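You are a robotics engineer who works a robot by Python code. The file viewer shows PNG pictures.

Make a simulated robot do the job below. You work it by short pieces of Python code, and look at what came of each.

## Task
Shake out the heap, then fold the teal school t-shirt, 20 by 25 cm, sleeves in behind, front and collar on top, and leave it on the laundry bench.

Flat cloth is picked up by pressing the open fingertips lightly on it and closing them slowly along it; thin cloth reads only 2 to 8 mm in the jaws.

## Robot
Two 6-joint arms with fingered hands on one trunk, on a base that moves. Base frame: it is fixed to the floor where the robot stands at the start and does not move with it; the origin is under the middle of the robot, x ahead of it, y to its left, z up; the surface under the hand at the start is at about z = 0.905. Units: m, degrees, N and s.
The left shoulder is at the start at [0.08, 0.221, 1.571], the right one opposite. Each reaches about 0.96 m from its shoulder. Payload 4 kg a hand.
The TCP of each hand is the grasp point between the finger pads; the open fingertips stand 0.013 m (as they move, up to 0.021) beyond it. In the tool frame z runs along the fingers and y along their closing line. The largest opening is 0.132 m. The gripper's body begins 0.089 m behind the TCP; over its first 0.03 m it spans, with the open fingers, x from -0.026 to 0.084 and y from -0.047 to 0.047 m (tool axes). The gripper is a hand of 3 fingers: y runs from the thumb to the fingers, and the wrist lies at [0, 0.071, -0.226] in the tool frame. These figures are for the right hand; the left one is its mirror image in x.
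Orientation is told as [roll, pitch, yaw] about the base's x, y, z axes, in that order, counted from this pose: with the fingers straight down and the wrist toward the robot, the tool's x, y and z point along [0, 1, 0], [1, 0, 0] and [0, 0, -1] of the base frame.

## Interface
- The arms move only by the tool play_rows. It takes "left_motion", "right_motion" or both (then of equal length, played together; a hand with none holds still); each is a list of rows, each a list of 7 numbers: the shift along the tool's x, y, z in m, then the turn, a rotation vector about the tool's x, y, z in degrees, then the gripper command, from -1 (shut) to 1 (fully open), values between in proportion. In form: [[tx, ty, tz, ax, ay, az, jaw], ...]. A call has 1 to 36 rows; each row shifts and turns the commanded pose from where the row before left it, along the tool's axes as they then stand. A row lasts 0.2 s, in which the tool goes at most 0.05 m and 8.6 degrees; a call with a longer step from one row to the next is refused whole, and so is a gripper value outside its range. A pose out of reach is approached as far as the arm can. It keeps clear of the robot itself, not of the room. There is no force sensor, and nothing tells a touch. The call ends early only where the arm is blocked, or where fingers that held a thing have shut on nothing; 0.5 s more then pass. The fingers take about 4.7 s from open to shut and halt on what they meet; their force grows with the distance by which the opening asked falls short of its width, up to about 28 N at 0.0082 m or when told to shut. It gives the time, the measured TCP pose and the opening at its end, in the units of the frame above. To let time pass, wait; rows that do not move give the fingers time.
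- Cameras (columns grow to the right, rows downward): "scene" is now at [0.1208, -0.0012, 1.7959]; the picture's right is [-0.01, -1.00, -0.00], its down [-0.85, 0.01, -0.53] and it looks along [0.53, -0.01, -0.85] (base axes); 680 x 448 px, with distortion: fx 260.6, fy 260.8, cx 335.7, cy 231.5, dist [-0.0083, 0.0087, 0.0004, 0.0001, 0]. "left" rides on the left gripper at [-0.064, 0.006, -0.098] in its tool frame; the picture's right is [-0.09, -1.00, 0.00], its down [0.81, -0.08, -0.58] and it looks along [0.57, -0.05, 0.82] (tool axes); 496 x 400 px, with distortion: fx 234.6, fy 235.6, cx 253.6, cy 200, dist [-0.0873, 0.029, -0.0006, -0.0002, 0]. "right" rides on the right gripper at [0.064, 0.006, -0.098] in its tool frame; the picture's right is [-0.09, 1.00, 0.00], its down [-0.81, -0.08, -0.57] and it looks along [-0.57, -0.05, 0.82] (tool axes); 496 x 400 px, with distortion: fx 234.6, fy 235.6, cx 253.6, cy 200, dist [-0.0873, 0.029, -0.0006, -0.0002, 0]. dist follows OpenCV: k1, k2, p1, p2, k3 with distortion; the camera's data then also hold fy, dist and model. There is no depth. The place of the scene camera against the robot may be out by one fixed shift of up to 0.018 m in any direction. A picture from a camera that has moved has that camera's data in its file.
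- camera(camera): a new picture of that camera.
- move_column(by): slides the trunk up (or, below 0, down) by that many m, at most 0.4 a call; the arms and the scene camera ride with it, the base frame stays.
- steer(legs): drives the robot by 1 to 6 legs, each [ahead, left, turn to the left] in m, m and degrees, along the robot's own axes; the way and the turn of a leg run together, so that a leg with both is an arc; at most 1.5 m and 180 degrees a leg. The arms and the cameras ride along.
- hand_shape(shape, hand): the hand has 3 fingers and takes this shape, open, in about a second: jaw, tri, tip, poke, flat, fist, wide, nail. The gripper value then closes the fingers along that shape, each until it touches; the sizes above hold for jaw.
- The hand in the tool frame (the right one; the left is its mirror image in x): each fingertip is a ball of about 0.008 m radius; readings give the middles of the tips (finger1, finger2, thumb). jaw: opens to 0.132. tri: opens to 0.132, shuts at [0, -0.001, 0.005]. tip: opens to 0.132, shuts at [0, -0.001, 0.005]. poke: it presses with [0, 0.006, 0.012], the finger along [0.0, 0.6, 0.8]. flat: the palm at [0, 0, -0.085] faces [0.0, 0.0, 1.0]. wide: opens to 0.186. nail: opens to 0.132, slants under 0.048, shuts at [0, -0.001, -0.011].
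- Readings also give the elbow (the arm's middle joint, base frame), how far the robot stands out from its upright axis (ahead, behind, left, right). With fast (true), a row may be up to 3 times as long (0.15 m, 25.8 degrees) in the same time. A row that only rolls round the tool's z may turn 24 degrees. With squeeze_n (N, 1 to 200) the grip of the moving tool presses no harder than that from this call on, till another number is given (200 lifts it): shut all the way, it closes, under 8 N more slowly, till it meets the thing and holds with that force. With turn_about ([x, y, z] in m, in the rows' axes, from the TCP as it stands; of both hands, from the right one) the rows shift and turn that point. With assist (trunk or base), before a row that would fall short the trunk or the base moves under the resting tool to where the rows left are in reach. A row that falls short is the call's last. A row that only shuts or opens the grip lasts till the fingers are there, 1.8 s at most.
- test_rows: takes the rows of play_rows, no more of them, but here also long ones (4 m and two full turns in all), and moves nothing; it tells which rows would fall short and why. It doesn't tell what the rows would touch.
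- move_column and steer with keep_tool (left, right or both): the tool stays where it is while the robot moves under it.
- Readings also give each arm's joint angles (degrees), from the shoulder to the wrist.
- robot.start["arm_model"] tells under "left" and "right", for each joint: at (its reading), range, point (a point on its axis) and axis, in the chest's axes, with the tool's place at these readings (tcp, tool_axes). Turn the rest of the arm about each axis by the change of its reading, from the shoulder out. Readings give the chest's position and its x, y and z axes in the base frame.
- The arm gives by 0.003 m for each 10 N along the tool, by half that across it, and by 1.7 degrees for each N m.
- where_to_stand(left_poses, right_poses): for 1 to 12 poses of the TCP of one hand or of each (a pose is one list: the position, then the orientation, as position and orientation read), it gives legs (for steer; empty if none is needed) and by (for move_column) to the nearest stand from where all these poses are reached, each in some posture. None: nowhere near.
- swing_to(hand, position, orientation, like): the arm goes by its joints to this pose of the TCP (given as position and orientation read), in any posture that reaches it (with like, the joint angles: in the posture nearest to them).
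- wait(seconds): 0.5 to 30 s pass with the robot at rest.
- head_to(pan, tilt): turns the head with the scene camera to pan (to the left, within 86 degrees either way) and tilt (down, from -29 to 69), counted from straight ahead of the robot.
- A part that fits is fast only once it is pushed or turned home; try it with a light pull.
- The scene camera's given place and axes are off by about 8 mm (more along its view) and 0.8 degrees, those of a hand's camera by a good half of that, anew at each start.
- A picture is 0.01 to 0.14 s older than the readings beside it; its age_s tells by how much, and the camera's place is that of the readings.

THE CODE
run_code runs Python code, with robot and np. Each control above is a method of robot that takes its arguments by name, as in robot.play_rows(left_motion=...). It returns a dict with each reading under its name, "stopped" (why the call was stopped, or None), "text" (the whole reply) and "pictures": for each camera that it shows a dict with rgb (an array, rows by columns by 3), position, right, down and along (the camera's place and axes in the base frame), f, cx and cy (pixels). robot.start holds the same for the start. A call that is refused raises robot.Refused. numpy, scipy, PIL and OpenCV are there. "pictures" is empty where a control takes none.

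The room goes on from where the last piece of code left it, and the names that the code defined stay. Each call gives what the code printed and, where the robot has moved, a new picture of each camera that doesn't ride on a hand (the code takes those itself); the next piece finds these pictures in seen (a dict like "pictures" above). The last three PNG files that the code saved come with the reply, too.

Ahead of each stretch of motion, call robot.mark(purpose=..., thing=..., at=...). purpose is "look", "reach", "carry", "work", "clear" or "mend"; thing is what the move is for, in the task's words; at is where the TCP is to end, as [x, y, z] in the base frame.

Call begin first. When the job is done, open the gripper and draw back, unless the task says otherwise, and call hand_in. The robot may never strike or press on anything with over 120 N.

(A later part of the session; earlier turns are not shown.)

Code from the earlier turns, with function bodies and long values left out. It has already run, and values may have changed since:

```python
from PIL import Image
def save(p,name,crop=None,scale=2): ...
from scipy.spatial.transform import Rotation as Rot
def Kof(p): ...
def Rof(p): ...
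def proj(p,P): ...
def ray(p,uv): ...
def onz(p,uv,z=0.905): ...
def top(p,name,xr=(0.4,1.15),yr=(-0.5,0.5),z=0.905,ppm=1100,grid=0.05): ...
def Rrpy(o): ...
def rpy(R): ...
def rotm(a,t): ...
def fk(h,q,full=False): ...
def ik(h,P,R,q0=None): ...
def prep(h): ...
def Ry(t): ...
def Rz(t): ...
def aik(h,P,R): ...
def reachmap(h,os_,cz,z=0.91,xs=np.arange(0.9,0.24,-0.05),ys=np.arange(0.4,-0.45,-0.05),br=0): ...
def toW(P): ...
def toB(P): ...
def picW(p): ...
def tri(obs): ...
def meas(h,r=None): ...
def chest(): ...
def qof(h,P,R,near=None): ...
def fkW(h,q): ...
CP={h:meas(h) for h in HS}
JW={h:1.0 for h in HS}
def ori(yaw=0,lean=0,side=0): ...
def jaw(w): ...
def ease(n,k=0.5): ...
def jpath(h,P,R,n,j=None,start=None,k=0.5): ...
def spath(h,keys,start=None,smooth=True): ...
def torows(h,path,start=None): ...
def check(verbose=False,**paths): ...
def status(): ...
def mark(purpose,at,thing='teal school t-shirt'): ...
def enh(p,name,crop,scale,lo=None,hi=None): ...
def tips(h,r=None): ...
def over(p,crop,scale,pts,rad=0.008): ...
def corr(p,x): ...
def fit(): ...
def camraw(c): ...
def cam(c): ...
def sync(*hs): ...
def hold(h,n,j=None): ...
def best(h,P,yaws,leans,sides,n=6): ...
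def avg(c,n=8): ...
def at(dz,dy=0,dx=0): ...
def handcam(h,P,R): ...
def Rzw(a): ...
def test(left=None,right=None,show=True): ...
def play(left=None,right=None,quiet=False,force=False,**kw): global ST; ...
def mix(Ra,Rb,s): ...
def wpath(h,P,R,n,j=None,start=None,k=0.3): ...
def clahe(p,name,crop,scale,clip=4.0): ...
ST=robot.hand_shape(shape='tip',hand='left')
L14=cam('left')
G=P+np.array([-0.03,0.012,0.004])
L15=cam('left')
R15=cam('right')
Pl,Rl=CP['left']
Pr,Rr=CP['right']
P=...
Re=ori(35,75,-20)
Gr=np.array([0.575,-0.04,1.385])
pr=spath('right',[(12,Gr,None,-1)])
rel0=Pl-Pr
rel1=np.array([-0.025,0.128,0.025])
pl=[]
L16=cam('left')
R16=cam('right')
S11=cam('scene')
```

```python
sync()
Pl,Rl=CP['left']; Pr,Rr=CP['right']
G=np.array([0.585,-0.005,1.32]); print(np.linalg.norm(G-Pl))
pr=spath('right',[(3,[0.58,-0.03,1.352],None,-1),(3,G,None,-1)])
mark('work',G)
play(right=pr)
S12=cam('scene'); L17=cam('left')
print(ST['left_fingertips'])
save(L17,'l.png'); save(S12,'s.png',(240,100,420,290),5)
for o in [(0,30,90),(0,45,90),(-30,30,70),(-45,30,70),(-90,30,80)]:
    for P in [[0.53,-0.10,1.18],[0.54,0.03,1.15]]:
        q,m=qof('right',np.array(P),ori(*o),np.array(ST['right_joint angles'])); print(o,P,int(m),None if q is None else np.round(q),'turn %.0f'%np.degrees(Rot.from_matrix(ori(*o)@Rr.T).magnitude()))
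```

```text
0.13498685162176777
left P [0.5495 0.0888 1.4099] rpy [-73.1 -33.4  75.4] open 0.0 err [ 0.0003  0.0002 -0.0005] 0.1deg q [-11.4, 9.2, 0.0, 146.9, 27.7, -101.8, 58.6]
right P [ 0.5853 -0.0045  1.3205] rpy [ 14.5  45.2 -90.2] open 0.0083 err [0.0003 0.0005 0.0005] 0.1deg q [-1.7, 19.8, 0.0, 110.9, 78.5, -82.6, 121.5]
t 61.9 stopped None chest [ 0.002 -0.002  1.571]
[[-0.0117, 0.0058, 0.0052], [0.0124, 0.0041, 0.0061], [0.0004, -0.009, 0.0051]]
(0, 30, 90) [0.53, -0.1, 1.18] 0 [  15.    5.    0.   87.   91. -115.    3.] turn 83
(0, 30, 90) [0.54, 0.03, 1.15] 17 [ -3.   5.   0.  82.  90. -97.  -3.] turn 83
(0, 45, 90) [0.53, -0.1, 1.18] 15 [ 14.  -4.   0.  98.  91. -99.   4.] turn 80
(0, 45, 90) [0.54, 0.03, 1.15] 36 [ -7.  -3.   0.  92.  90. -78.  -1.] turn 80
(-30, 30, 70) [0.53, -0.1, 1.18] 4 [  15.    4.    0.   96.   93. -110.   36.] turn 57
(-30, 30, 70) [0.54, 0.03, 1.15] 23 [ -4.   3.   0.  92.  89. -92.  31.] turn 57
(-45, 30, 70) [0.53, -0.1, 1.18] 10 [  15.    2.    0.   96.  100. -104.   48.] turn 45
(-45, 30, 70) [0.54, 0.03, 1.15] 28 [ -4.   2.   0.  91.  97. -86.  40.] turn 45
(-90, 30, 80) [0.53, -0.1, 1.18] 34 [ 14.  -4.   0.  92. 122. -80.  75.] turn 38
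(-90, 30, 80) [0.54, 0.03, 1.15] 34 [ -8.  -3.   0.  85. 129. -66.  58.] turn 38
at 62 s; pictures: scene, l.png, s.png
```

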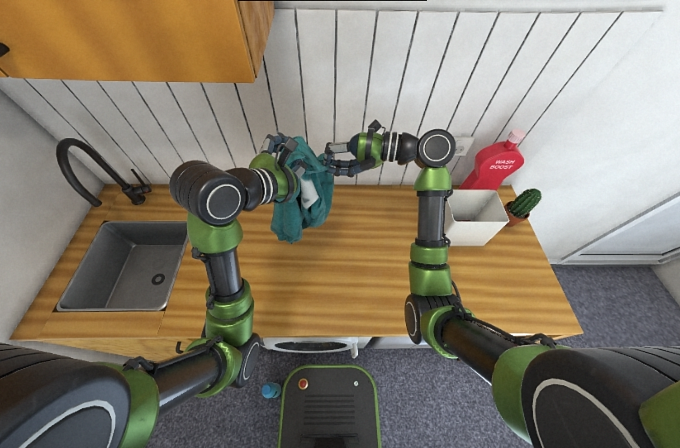

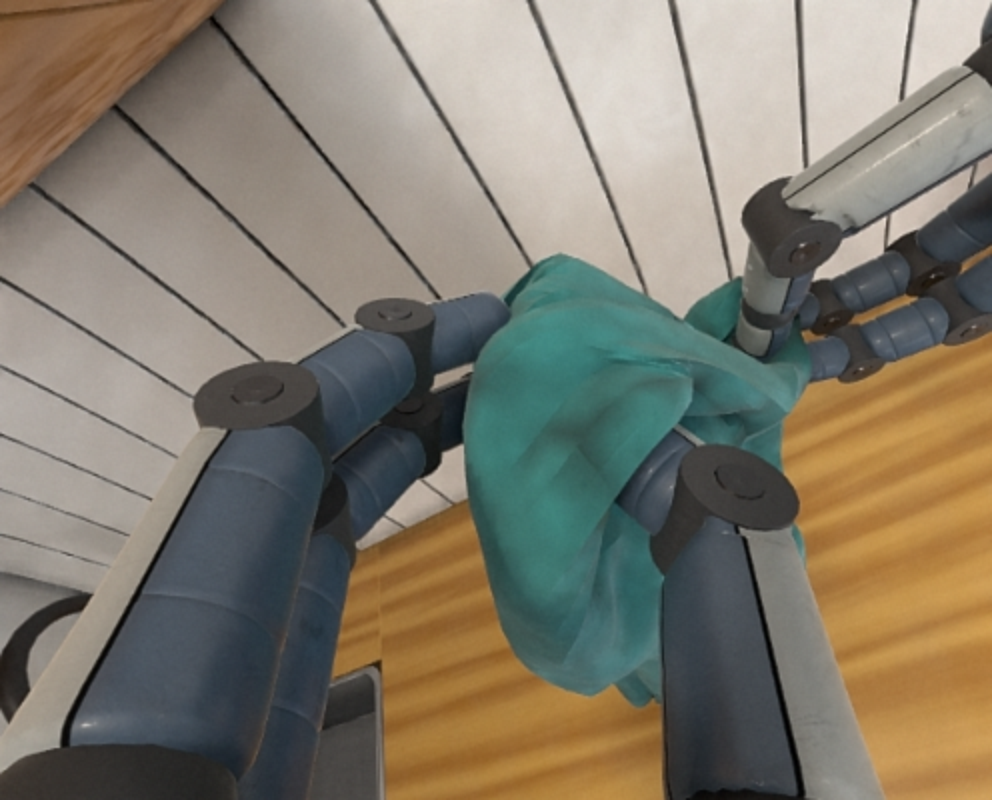

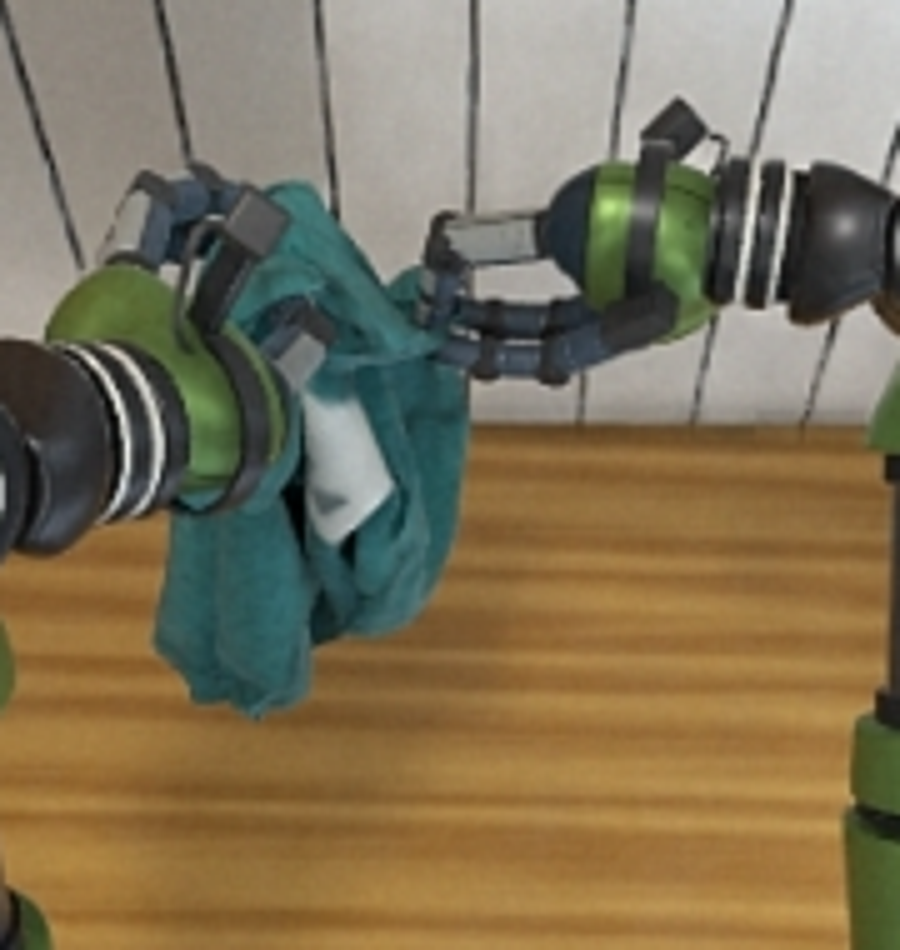

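```python
Pr,Rr=CP['right']; Rg=ori(0,40,90)
pr=[(Pr,Rr,jaw(0.045))]+spath('right',[(3,[0.575,-0.06,1.325],mix(Rr,Rg,0.12),jaw(0.06)),(10,[0.52,-0.10,1.20],Rg,jaw(0.11))],start=(Pr,Rr,jaw(0.045)))
check(right=pr)
mark('reach',[0.52,-0.10,1.20])
play(right=pr); print(ST['left_fingertips'])
S13=cam('scene'); L18=cam('left'); R18=cam('right')
save(L18,'l.png'); save(R18,'r.png',scale=2.4); save(S13,'s.png',(240,100,420,290),5)
```

```text
right n 14 step 0.024 turn 7.1 dq 13 zmin 1.200 margins [32, 30, 28, 26, 25, 24, 23, 21, 20, 18, 15, 13, 11, 9] q end [  15.   -3.    0.  100.   92. -105.    7.]
left P [0.5497 0.0883 1.4101] rpy [-73.1 -33.4  75.4] open 0.0 err [ 0.0004 -0.0003 -0.0003] 0.1deg q [-11.4, 9.2, 0.0, 146.8, 27.8, -101.7, 58.5]
right P [ 0.5206 -0.1002  1.1997] rpy [ 90.2  -0.3 -39.9] open 0.1118 err [ 0.0006 -0.0002 -0.0003] 0.4deg q [15.3, -3.0, 0.0, 100.3, 91.9, -105.2, 7.1]
t 66.2 stopped None chest [ 0.001 -0.003  1.571]
[[-0.0117, 0.0058, 0.0052], [0.0124, 0.0041, 0.0061], [0.0004, -0.009, 0.0051]]
at 66 s; pictures: scene, l.png, r.png, s.png
```

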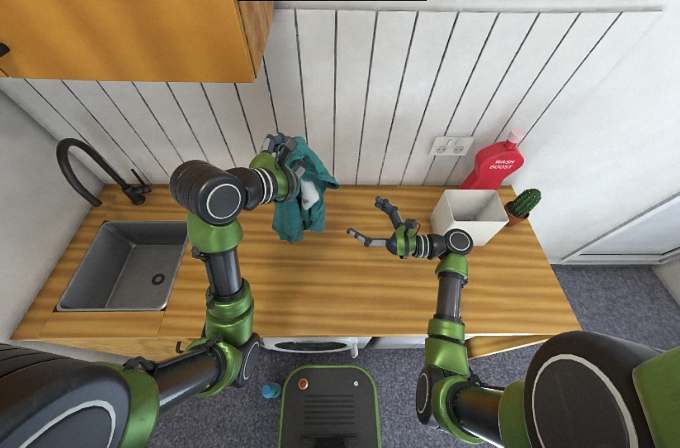

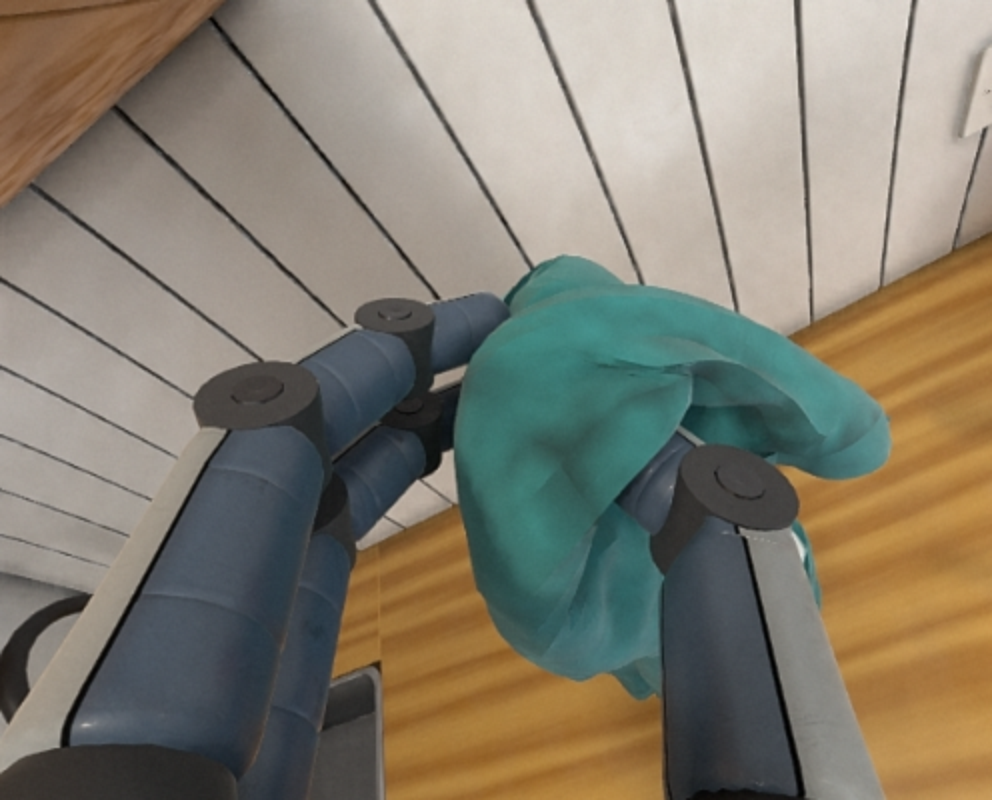

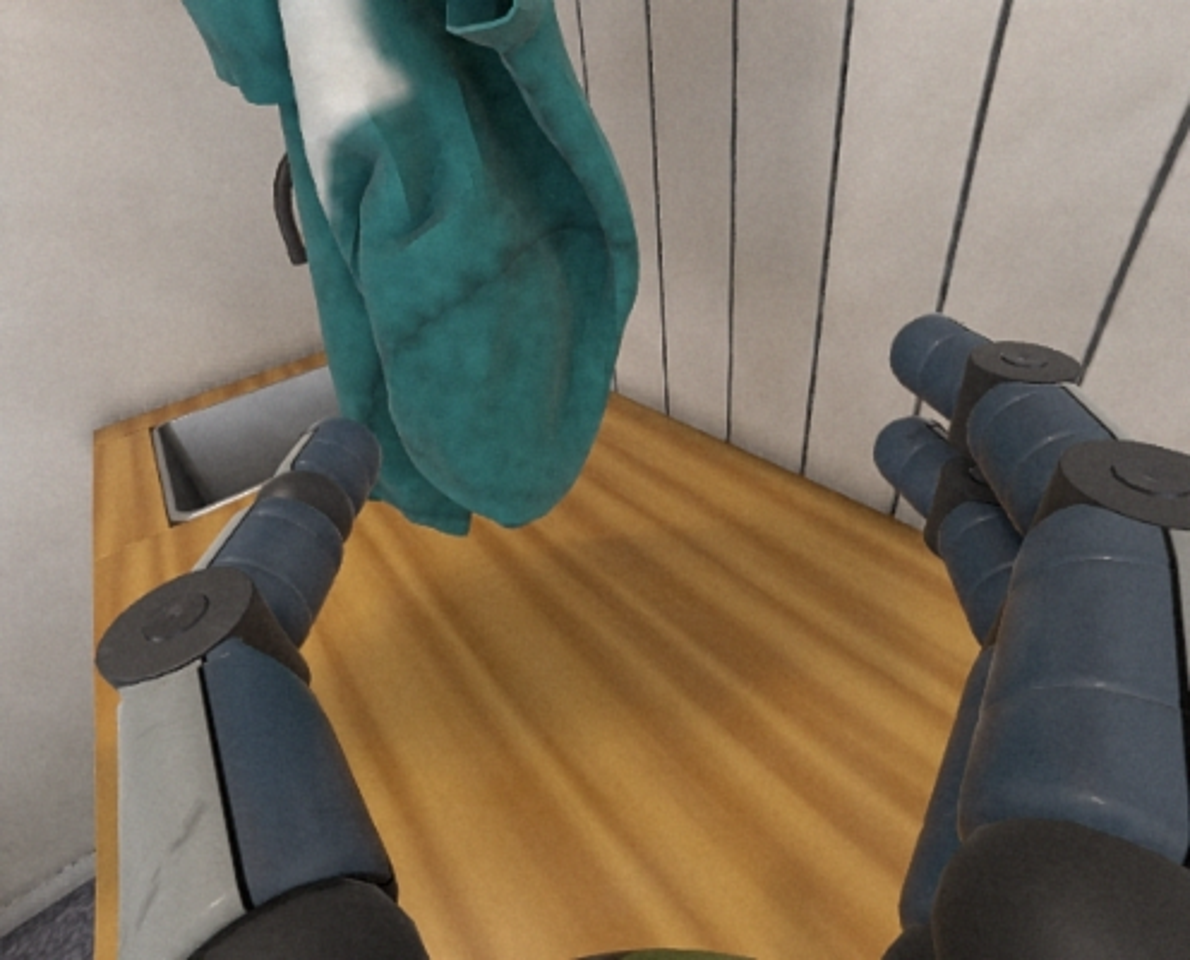

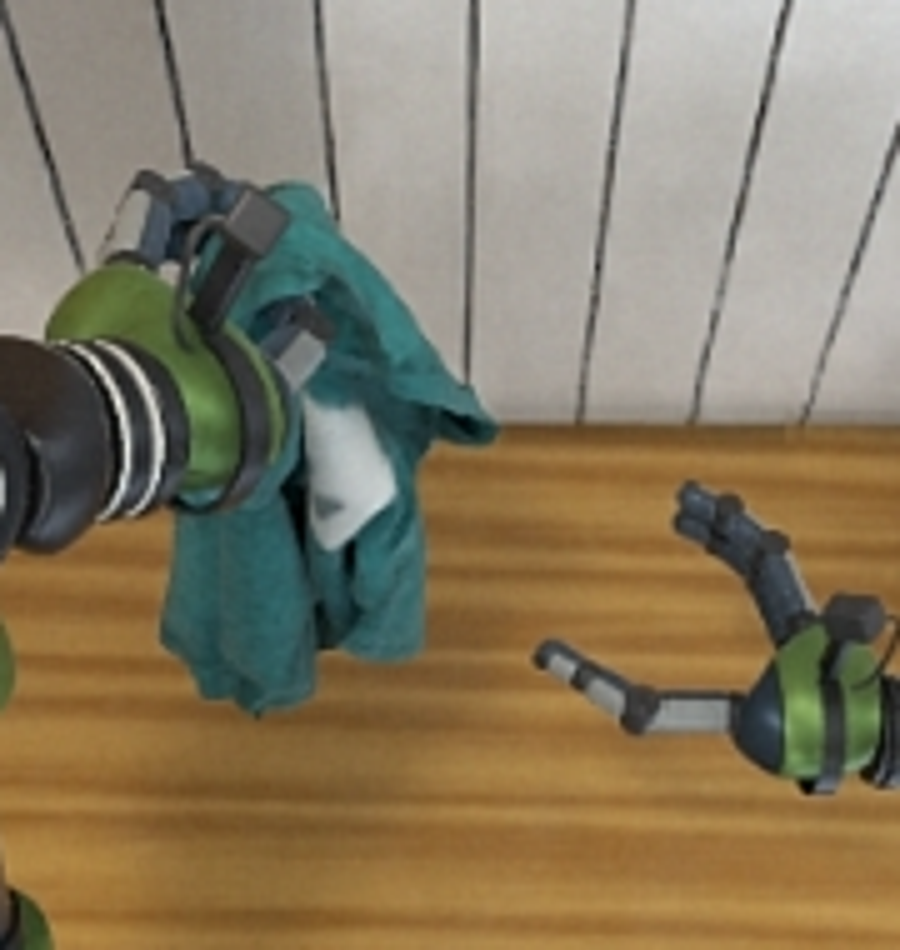

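```python
R18=avg('right',5); S13=avg('scene',5)
a=enh(R18,None,(110,0,290,230),4); b=clahe(R18,None,(110,0,290,230),4)
Image.fromarray(np.hstack([a,np.dstack([b]*3)])).save('r.png')
a=enh(S13,None,(285,150,350,250),9); b=clahe(S13,None,(285,150,350,250),9)
Image.fromarray(np.hstack([a,np.dstack([b]*3)])).save('s.png')
for uv in [(262,100),(250,95),(165,142),(215,218),(190,12)]:
    d=ray(R18,[uv])[0]; X=R18['position']+d*np.array([0.2,0.24,0.28,0.32,0.36])[:,None]
    print(uv,[(np.round(a,3).tolist(),np.round(b).tolist()) for a,b in zip(X,proj(S13,X))])
```

```text
(262, 100) [([0.584, -0.03, 1.217], [340.0, 194.0]), ([0.609, -0.0, 1.209], [329.0, 189.0]), ([0.635, 0.029, 1.201], [319.0, 184.0]), ([0.66, 0.059, 1.192], [310.0, 180.0]), ([0.686, 0.089, 1.184], [301.0, 175.0])]
(250, 95) [([0.577, -0.023, 1.222], [338.0, 195.0]), ([0.601, 0.007, 1.214], [327.0, 190.0]), ([0.626, 0.038, 1.207], [316.0, 185.0]), ([0.65, 0.069, 1.199], [306.0, 181.0]), ([0.674, 0.1, 1.192], [297.0, 176.0])]
(165, 142) [([0.51, 0.004, 1.198], [327.0, 220.0]), ([0.521, 0.041, 1.186], [314.0, 219.0]), ([0.532, 0.077, 1.173], [302.0, 218.0]), ([0.542, 0.114, 1.161], [290.0, 218.0]), ([0.553, 0.15, 1.149], [278.0, 217.0])]
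(215, 218) [([0.52, -0.034, 1.137], [341.0, 229.0]), ([0.533, -0.005, 1.112], [331.0, 230.0]), ([0.546, 0.024, 1.088], [322.0, 230.0]), ([0.558, 0.053, 1.063], [313.0, 231.0]), ([0.571, 0.082, 1.039], [305.0, 231.0])]
(190, 12) [([0.549, -0.002, 1.279], [330.0, 189.0]), ([0.568, 0.033, 1.283], [316.0, 182.0]), ([0.587, 0.068, 1.287], [303.0, 176.0]), ([0.605, 0.103, 1.291], [289.0, 169.0]), ([0.624, 0.138, 1.295], [276.0, 163.0])]
at 66 s; pictures: r.png, s.png
```

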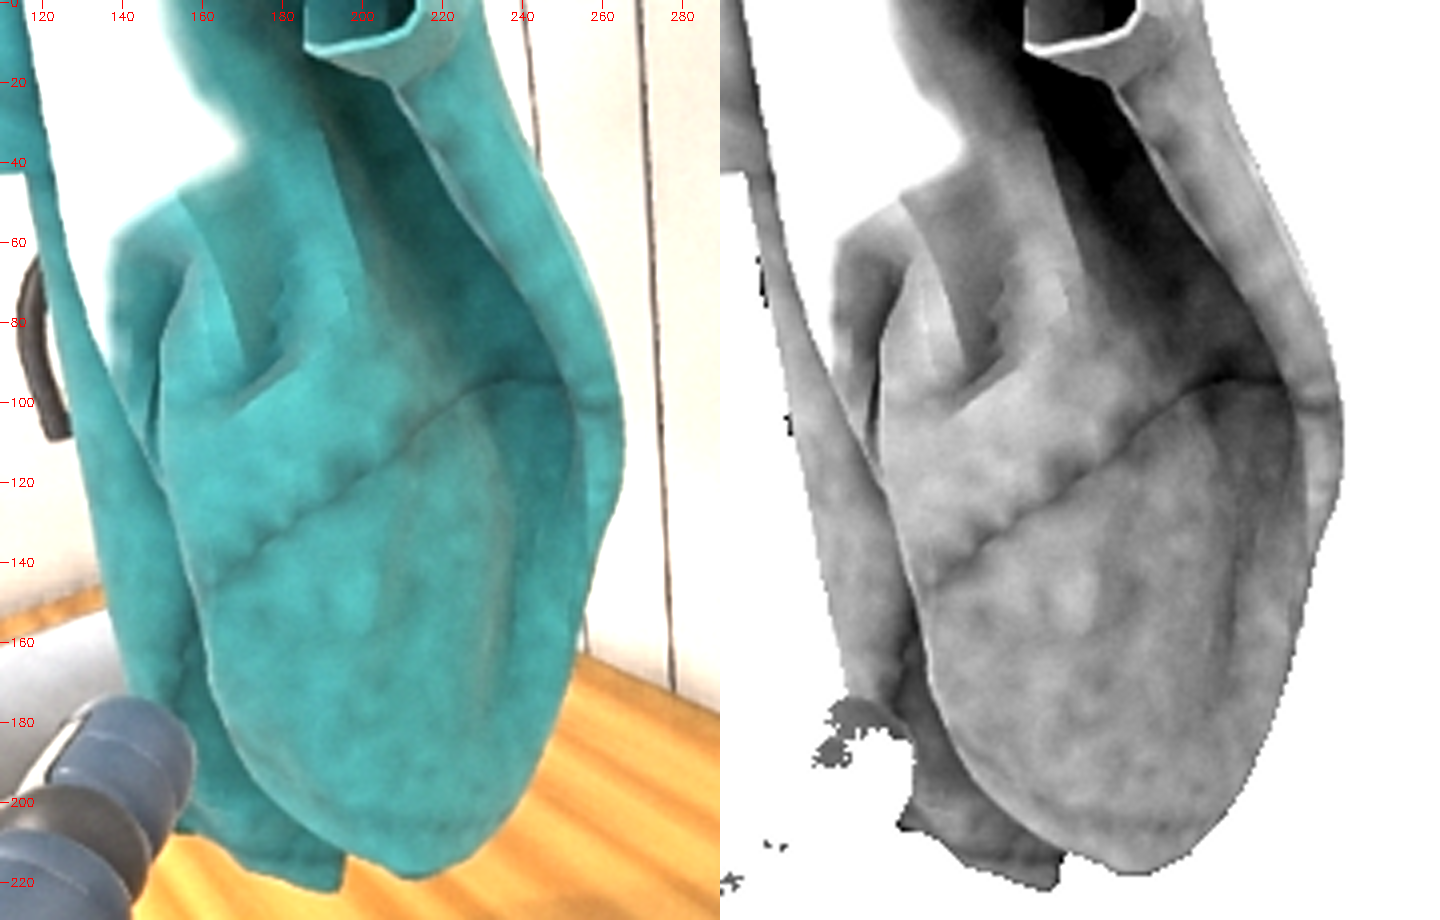

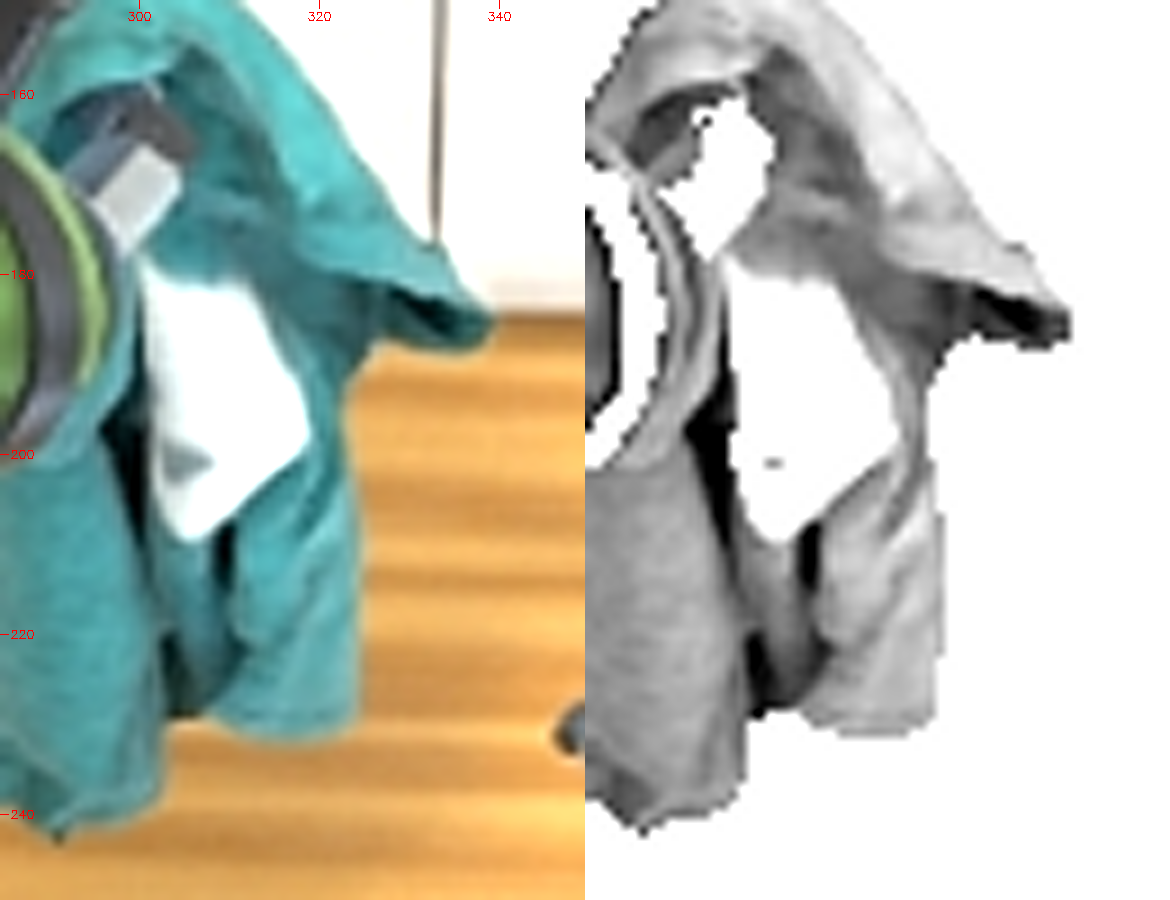

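```python
Rg=ori(0,33,90); B=np.array([0.613,0.012,1.208]); G=B-0.045*Rg[:,2]
mark('reach',B)
ST=robot.hand_shape(shape='tip',hand='right'); JW['right']=1.0
sync('right')
pr=[(p,r,jaw(0.07)) for p,r,j in spath('right',[(8,G,Rg,None)])]
check(right=pr)
play(right=pr); print(ST['right_fingertips'])
R19=avg('right',4); S14=cam('scene'); L19=cam('left')
save(R19,'r.png',scale=2.4); save(S14,'s.png',(240,100,420,290),5)
```

```text
right n 8 step 0.013 turn 0.9 dq 2 zmin 1.201 margins [10, 11, 11, 12, 12, 13, 13, 13] q end [   4.   11.    0.   85.   91. -101.    6.]
left P [0.5495 0.0886 1.4101] rpy [-73.1 -33.4  75.4] open 0.0 err [ 0.0002 -0.0001 -0.0003] 0.1deg q [-11.4, 9.2, 0.0, 146.9, 27.7, -101.8, 58.6]
right P [ 0.5889 -0.0252  1.2077] rpy [ 90.2   0.1 -33.1] open 0.0695 err [ 0.0004  0.0006 -0.0003] 0.2deg q [3.9, 9.7, 0.0, 86.6, 91.4, -100.6, 6.3]
t 69.3 stopped None chest [ 0.002 -0.002  1.571]
[[0.013, 0.0422, 0.005], [-0.0122, 0.0434, 0.0051], [0.0, -0.0433, 0.0035]]
at 69 s; pictures: scene, r.png, s.png
```

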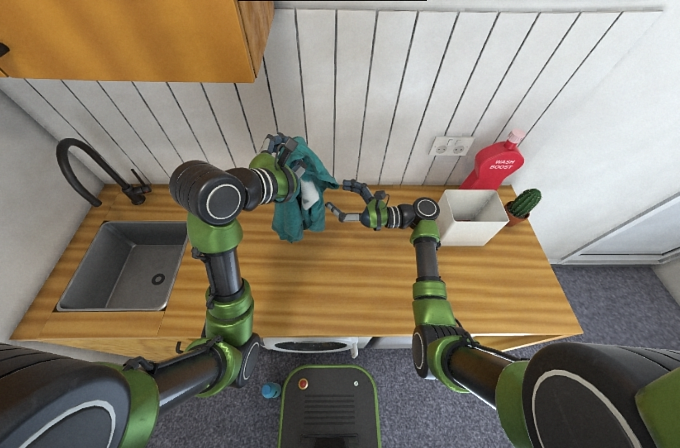

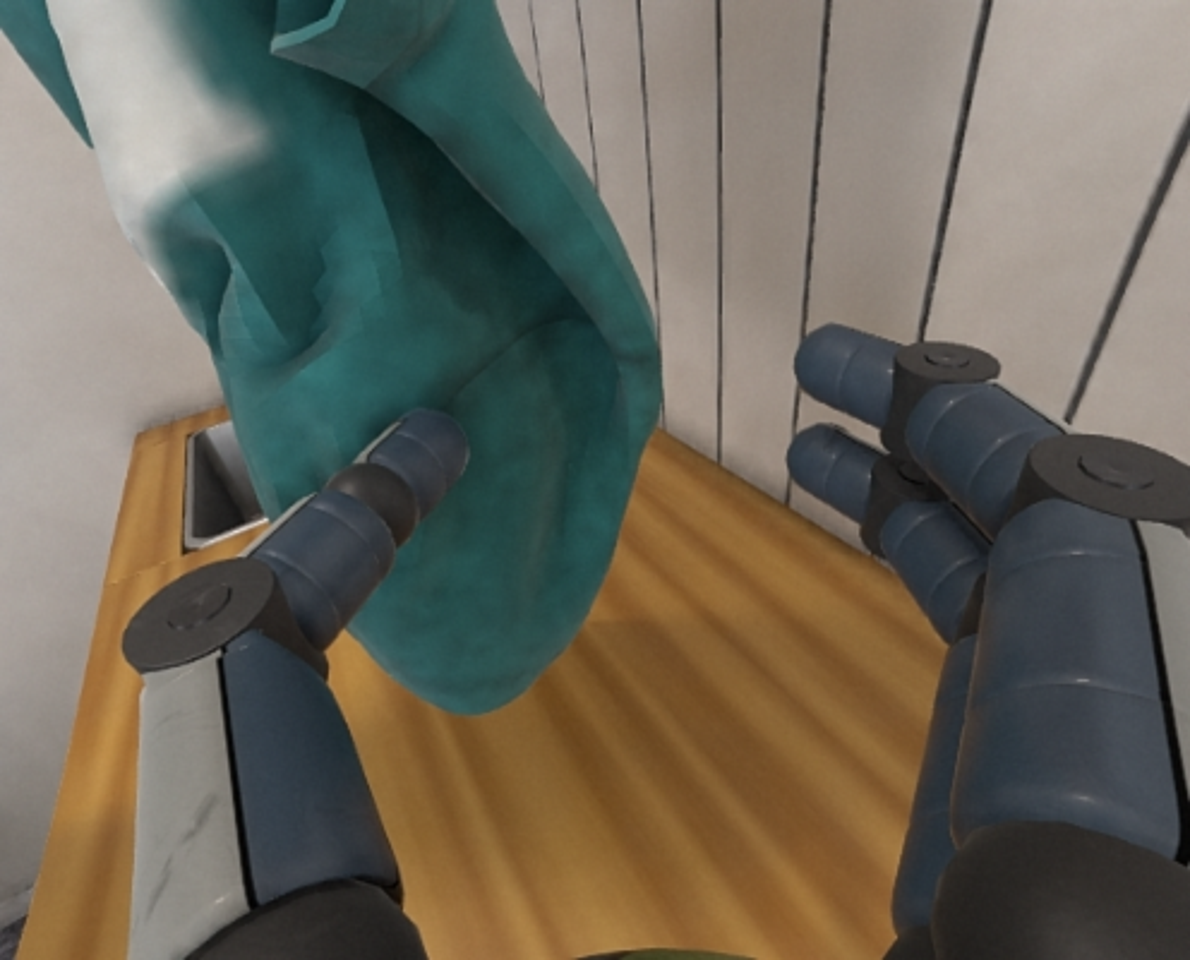

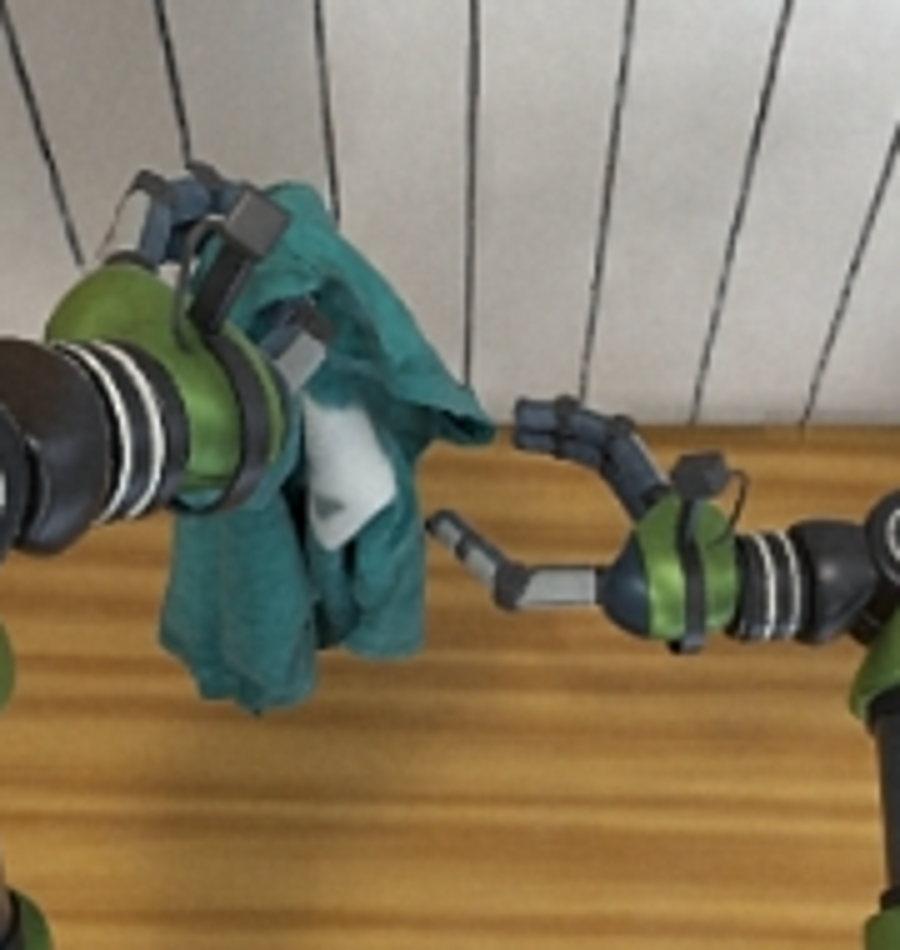

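```python
a=enh(R19,None,(90,0,290,230),3.5); b=clahe(R19,None,(90,0,290,230),3.5)
Image.fromarray(np.hstack([a,np.dstack([b]*3)])).save('r.png')
P,R=meas('right')
for a,b in [((254,101),(257,149)),((262,101),(271,149)),((236,94),(233,133)),((186,12),(113,19)),((207,21),(153,36)),((170,37),(112,55)),((215,218),(197,297)),((167,104),(104,164))]:
    X,e=tri([(R18,a),(R19,b)]); print(a,X,e,'tool',R.T@(X-P))
```

```text
(254, 101) [0.6092 0.0114 1.2066] [0.0003, 0.0003] tool [-0.0013 -0.003   0.0417]
(262, 101) [0.6176 0.0084 1.2051] [0.0008, 0.0008] tool [-0.0028  0.0057  0.0438]
(236, 94) [0.607  0.0381 1.2114] [0.0001, 0.0001] tool [ 0.0034 -0.0194  0.0629]
(186, 12) [0.5485 0.0017 1.2793] [0.0003, 0.0003] tool [ 0.0715 -0.0487  0.0007]
(207, 21) [ 0.5588 -0.0067  1.2727] [0.0005, 0.0005] tool [ 0.0649 -0.0354 -0.0008]
(170, 37) [0.5468 0.0339 1.268 ] [0.0006, 0.0006] tool [ 0.0601 -0.0676  0.0267]
(215, 218) [0.5413 0.016  1.0954] [0.0009, 0.0009] tool [-0.1125 -0.0622  0.0081]
(167, 104) [0.5243 0.0184 1.2229] [0.001, 0.001] tool [ 0.0151 -0.0779  0.0013]
at 69 s; pictures: r.png
```

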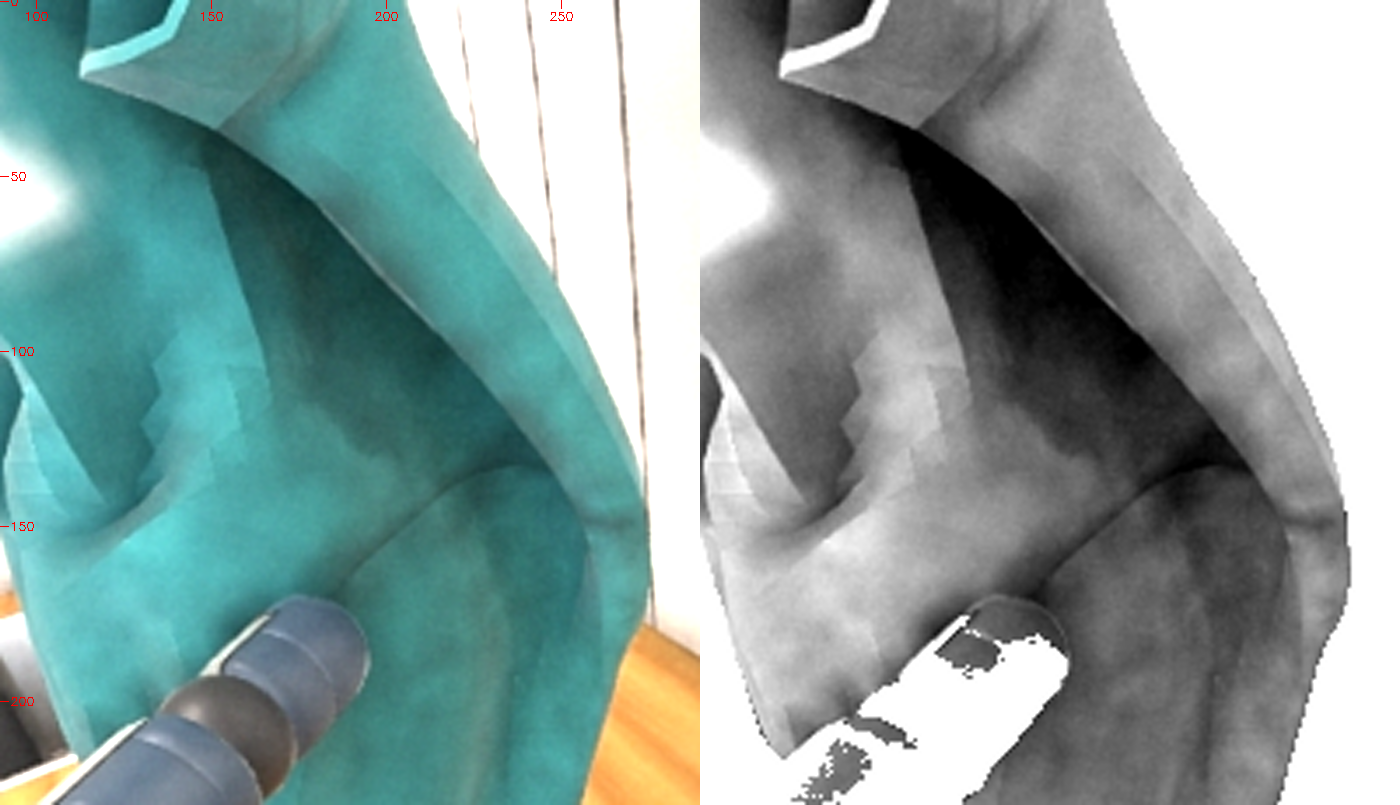

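```python
sync('right'); P,R=CP['right']; Rg=ori(0,27,90)
G=P+R@np.array([0.002,0.004,0.061])
pr=[(p,r,jaw(0.04)) for p,r,j in spath('right',[(3,P+R@np.array([0,0.006,0.012]),mix(R,Rg,0.5),None),(5,G,Rg,None)])]
check(right=pr)
mark('reach',G)
play(right=pr)
R20=cam('right')
mark('work',G)
play(right=hold('right',2,-1)); print(ST['right_fingertips'])
R21=cam('right'); S15=cam('scene')
Image.fromarray(np.hstack([R20['rgb'],R21['rgb']])).resize((1488,600),Image.BICUBIC).save('r.png'); save(S15,'s.png',(240,100,420,290),5)
```

```text
right n 8 step 0.013 turn 1.0 dq 3 zmin 1.208 margins [13, 12, 11, 11, 11, 12, 12, 13] q end [  -1.   20.    0.   72.   90. -102.    2.]
left P [0.5496 0.0889 1.4101] rpy [-73.1 -33.4  75.4] open 0.0 err [ 0.0003  0.0003 -0.0003] 0.1deg q [-11.4, 9.2, 0.0, 147.0, 27.7, -101.8, 58.6]
right P [0.6257 0.0235 1.2101] rpy [ 89.9  -0.3 -27. ] open 0.0403 err [ 0.0002 -0.0002  0.0002] 0.3deg q [-1.4, 19.6, 0.0, 73.6, 90.4, -101.5, 3.0]
t 71.4 stopped None chest [ 0.002 -0.002  1.571]
left P [0.5495 0.0887 1.4101] rpy [-73.1 -33.4  75.4] open 0.0 err [ 0.0002  0.     -0.0003] 0.1deg q [-11.4, 9.2, 0.0, 147.0, 27.7, -101.8, 58.6]
right P [0.6255 0.0233 1.2099] rpy [ 89.8  -0.3 -26.9] open 0.0 err [-0.0001 -0.0004 -0.    ] 0.4deg q [-1.4, 19.7, 0.0, 73.6, 90.3, -101.6, 3.1]
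t 74.1 stopped None chest [ 0.002 -0.002  1.571]
[[0.0126, 0.003, 0.005], [-0.0122, 0.003, 0.0064], [-0.0003, -0.0084, 0.0045]]
at 74 s; pictures: scene, r.png, s.png
```

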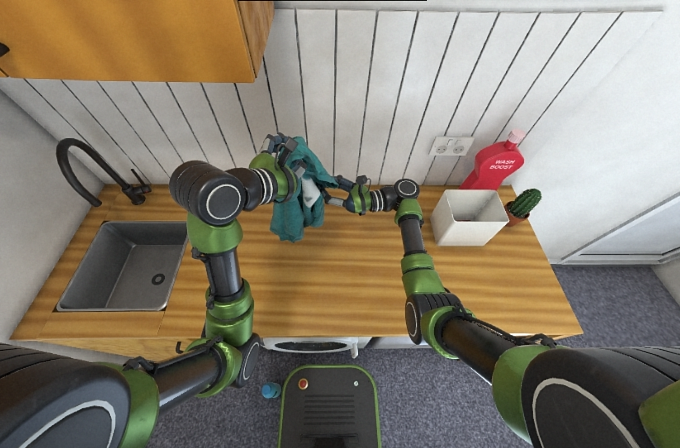

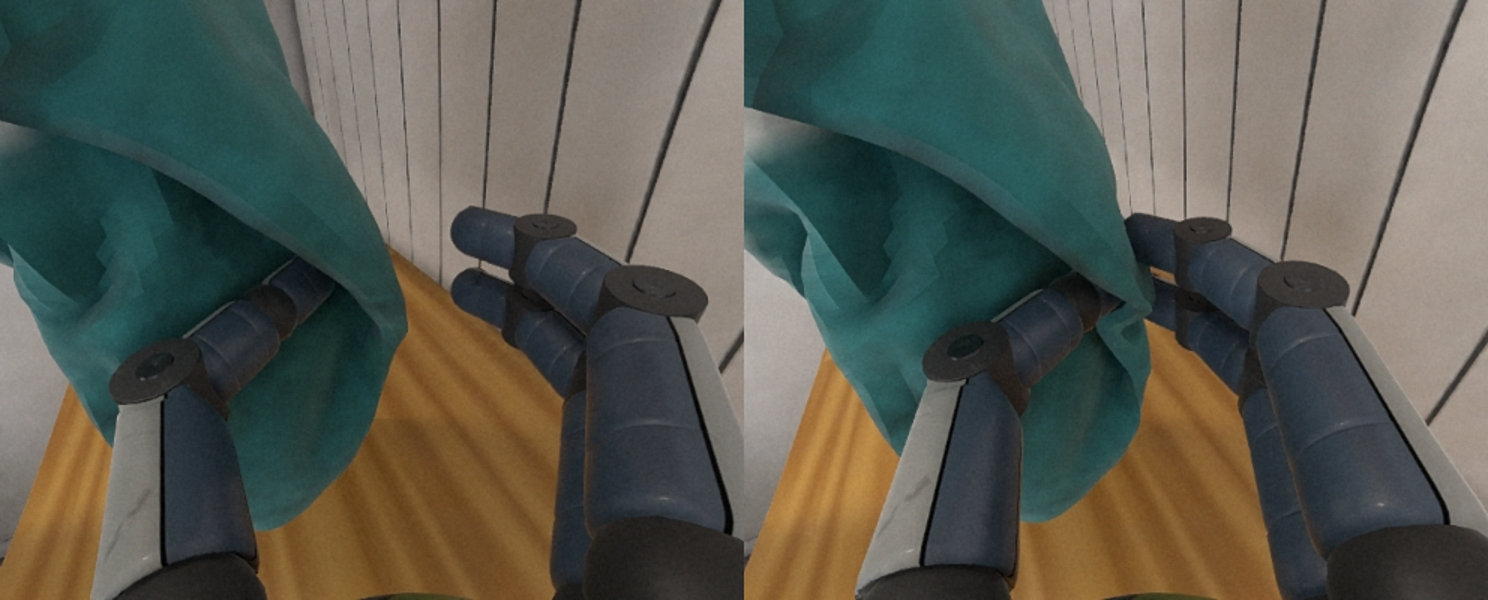

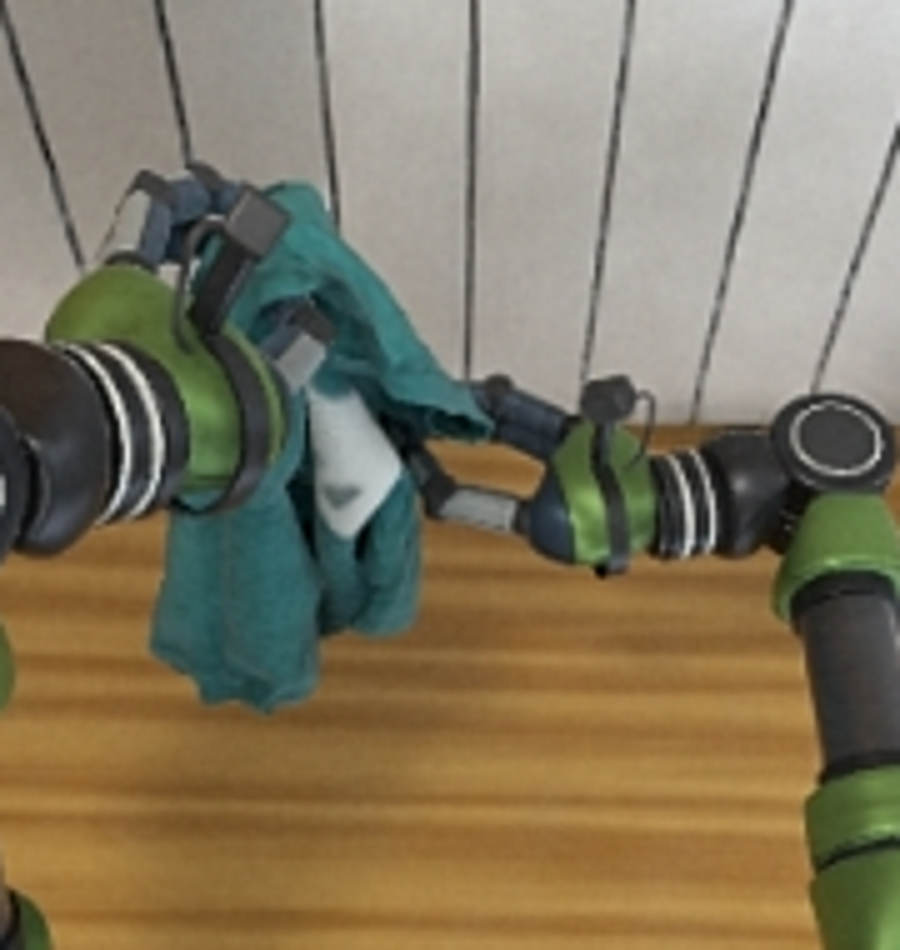

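```python
sync()
def mirror(o): return (-o[0],o[1],-o[2])
for o in [(0,90,0),(0,80,0),(20,80,0),(20,70,-20),(30,60,-30),(0,60,-45),(0,45,-60),(0,60,-70),(30,75,-20)]:
    out=[]
    for x in [0.58,0.66,0.76]:
        for h,y,oo in [('left',0.085,o),('right',-0.15,mirror(o))]:
            q,m=qof(h,np.array([x,y,1.41]),ori(*oo),np.array(ST[h+'_joint angles'])); out.append(int(m))
    print(o,out,np.round(ori(*o)[:,2],2))
```

```text
(0, 90, 0) [7, 4, 19, 17, 27, 27] [ 1.  0. -0.]
(0, 80, 0) [-1, -2, 4, 4, 14, 13] [ 0.98  0.   -0.17]
(20, 80, 0) [3, 1, 9, 7, 18, 16] [ 0.98  0.   -0.17]
(20, 70, -20) [0, -2, 5, 3, 14, 11] [ 0.94 -0.12 -0.32]
(30, 60, -30) [3, 0, 7, 4, 15, 12] [ 0.87 -0.25 -0.43]
(0, 60, -45) [-2, -5, 2, 0, 10, 7] [ 0.87 -0.35 -0.35]
(0, 45, -60) [0, -4, 2, -1, 7, 3] [ 0.71 -0.61 -0.35]
(0, 60, -70) [14, 13, 21, 16, 25, 21] [ 0.87 -0.47 -0.17]
(30, 75, -20) [6, 5, 17, 14, 24, 21] [ 0.97 -0.09 -0.24]
at 74 s; pictures: none, as the robot has not moved
```

```python
Pl,Rl=CP['left']; Pr,Rr=CP['right']
RL=ori(25,82,-10); RR=ori(-25,82,10)
n=14; rel0=Pr-Pl; rel1=np.array([0,-0.232,0]); pl=[];pr=[]
for s_ in ease(n,0.4):
    s_=min(s_,1); p=Pl+(np.array([0.60,0.085,1.42])-Pl)*s_
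    v=rel0*(1-s_)+rel1*s_; v=v/np.linalg.norm(v)*(np.linalg.norm(rel0)*(1-s_)+0.232*s_-0.008*np.sin(np.pi*s_))
    pl.append((p,mix(Rl,RL,s_),-1)); pr.append((p+v,mix(Rr,RR,s_),-1))
check(left=pl,right=pr)
mark('work',pr[-1][0])
play(left=pl,right=pr); print(ST['left_fingertips'],ST['right_fingertips'])
L22=cam('left'); R22=cam('right'); S16=cam('scene')
Image.fromarray(np.hstack([L22['rgb'],R22['rgb']])).resize((1488,600),Image.BICUBIC).save('r.png'); save(S16,'s.png',(240,90,450,290),5)
```

```text
left n 14 step 0.004 turn 1.8 dq 2 zmin 1.411 margins [1, 1, 2, 2, 3, 4, 4, 5, 6, 6, 7, 7, 8, 8] q end [ -16.   15.    0.  138.   11. -103.   41.]
right n 14 step 0.028 turn 6.7 dq 7 zmin 1.214 margins [14, 16, 17, 18, 19, 19, 19, 18, 17, 15, 12, 9, 7, 6] q end [  -5.   14.    0.  140.   19. -105.   36.]
left P [0.5996 0.0851 1.42  ] rpy [-76.7 -53.9  77.6] open 0.0 err [-0.0004  0.0001  0.    ] 0.3deg q [-16.0, 14.7, 0.0, 139.2, 11.2, -102.9, 40.8]
right P [ 0.6001 -0.1483  1.4196] rpy [ 76.3 -54.  -77.4] open 0.0 err [ 0.0001 -0.0013 -0.0004] 0.2deg q [-5.3, 13.7, 0.0, 141.1, 19.6, -105.2, 36.5]
t 77.6 stopped None chest [ 0.001 -0.002  1.571]
[[-0.0117, 0.0058, 0.0052], [0.0124, 0.0041, 0.0061], [0.0004, -0.009, 0.0051]] [[0.0122, 0.0018, 0.0048], [-0.0122, 0.003, 0.0064], [-0.0003, -0.0068, 0.0041]]
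at 78 s; pictures: scene, r.png, s.png
```

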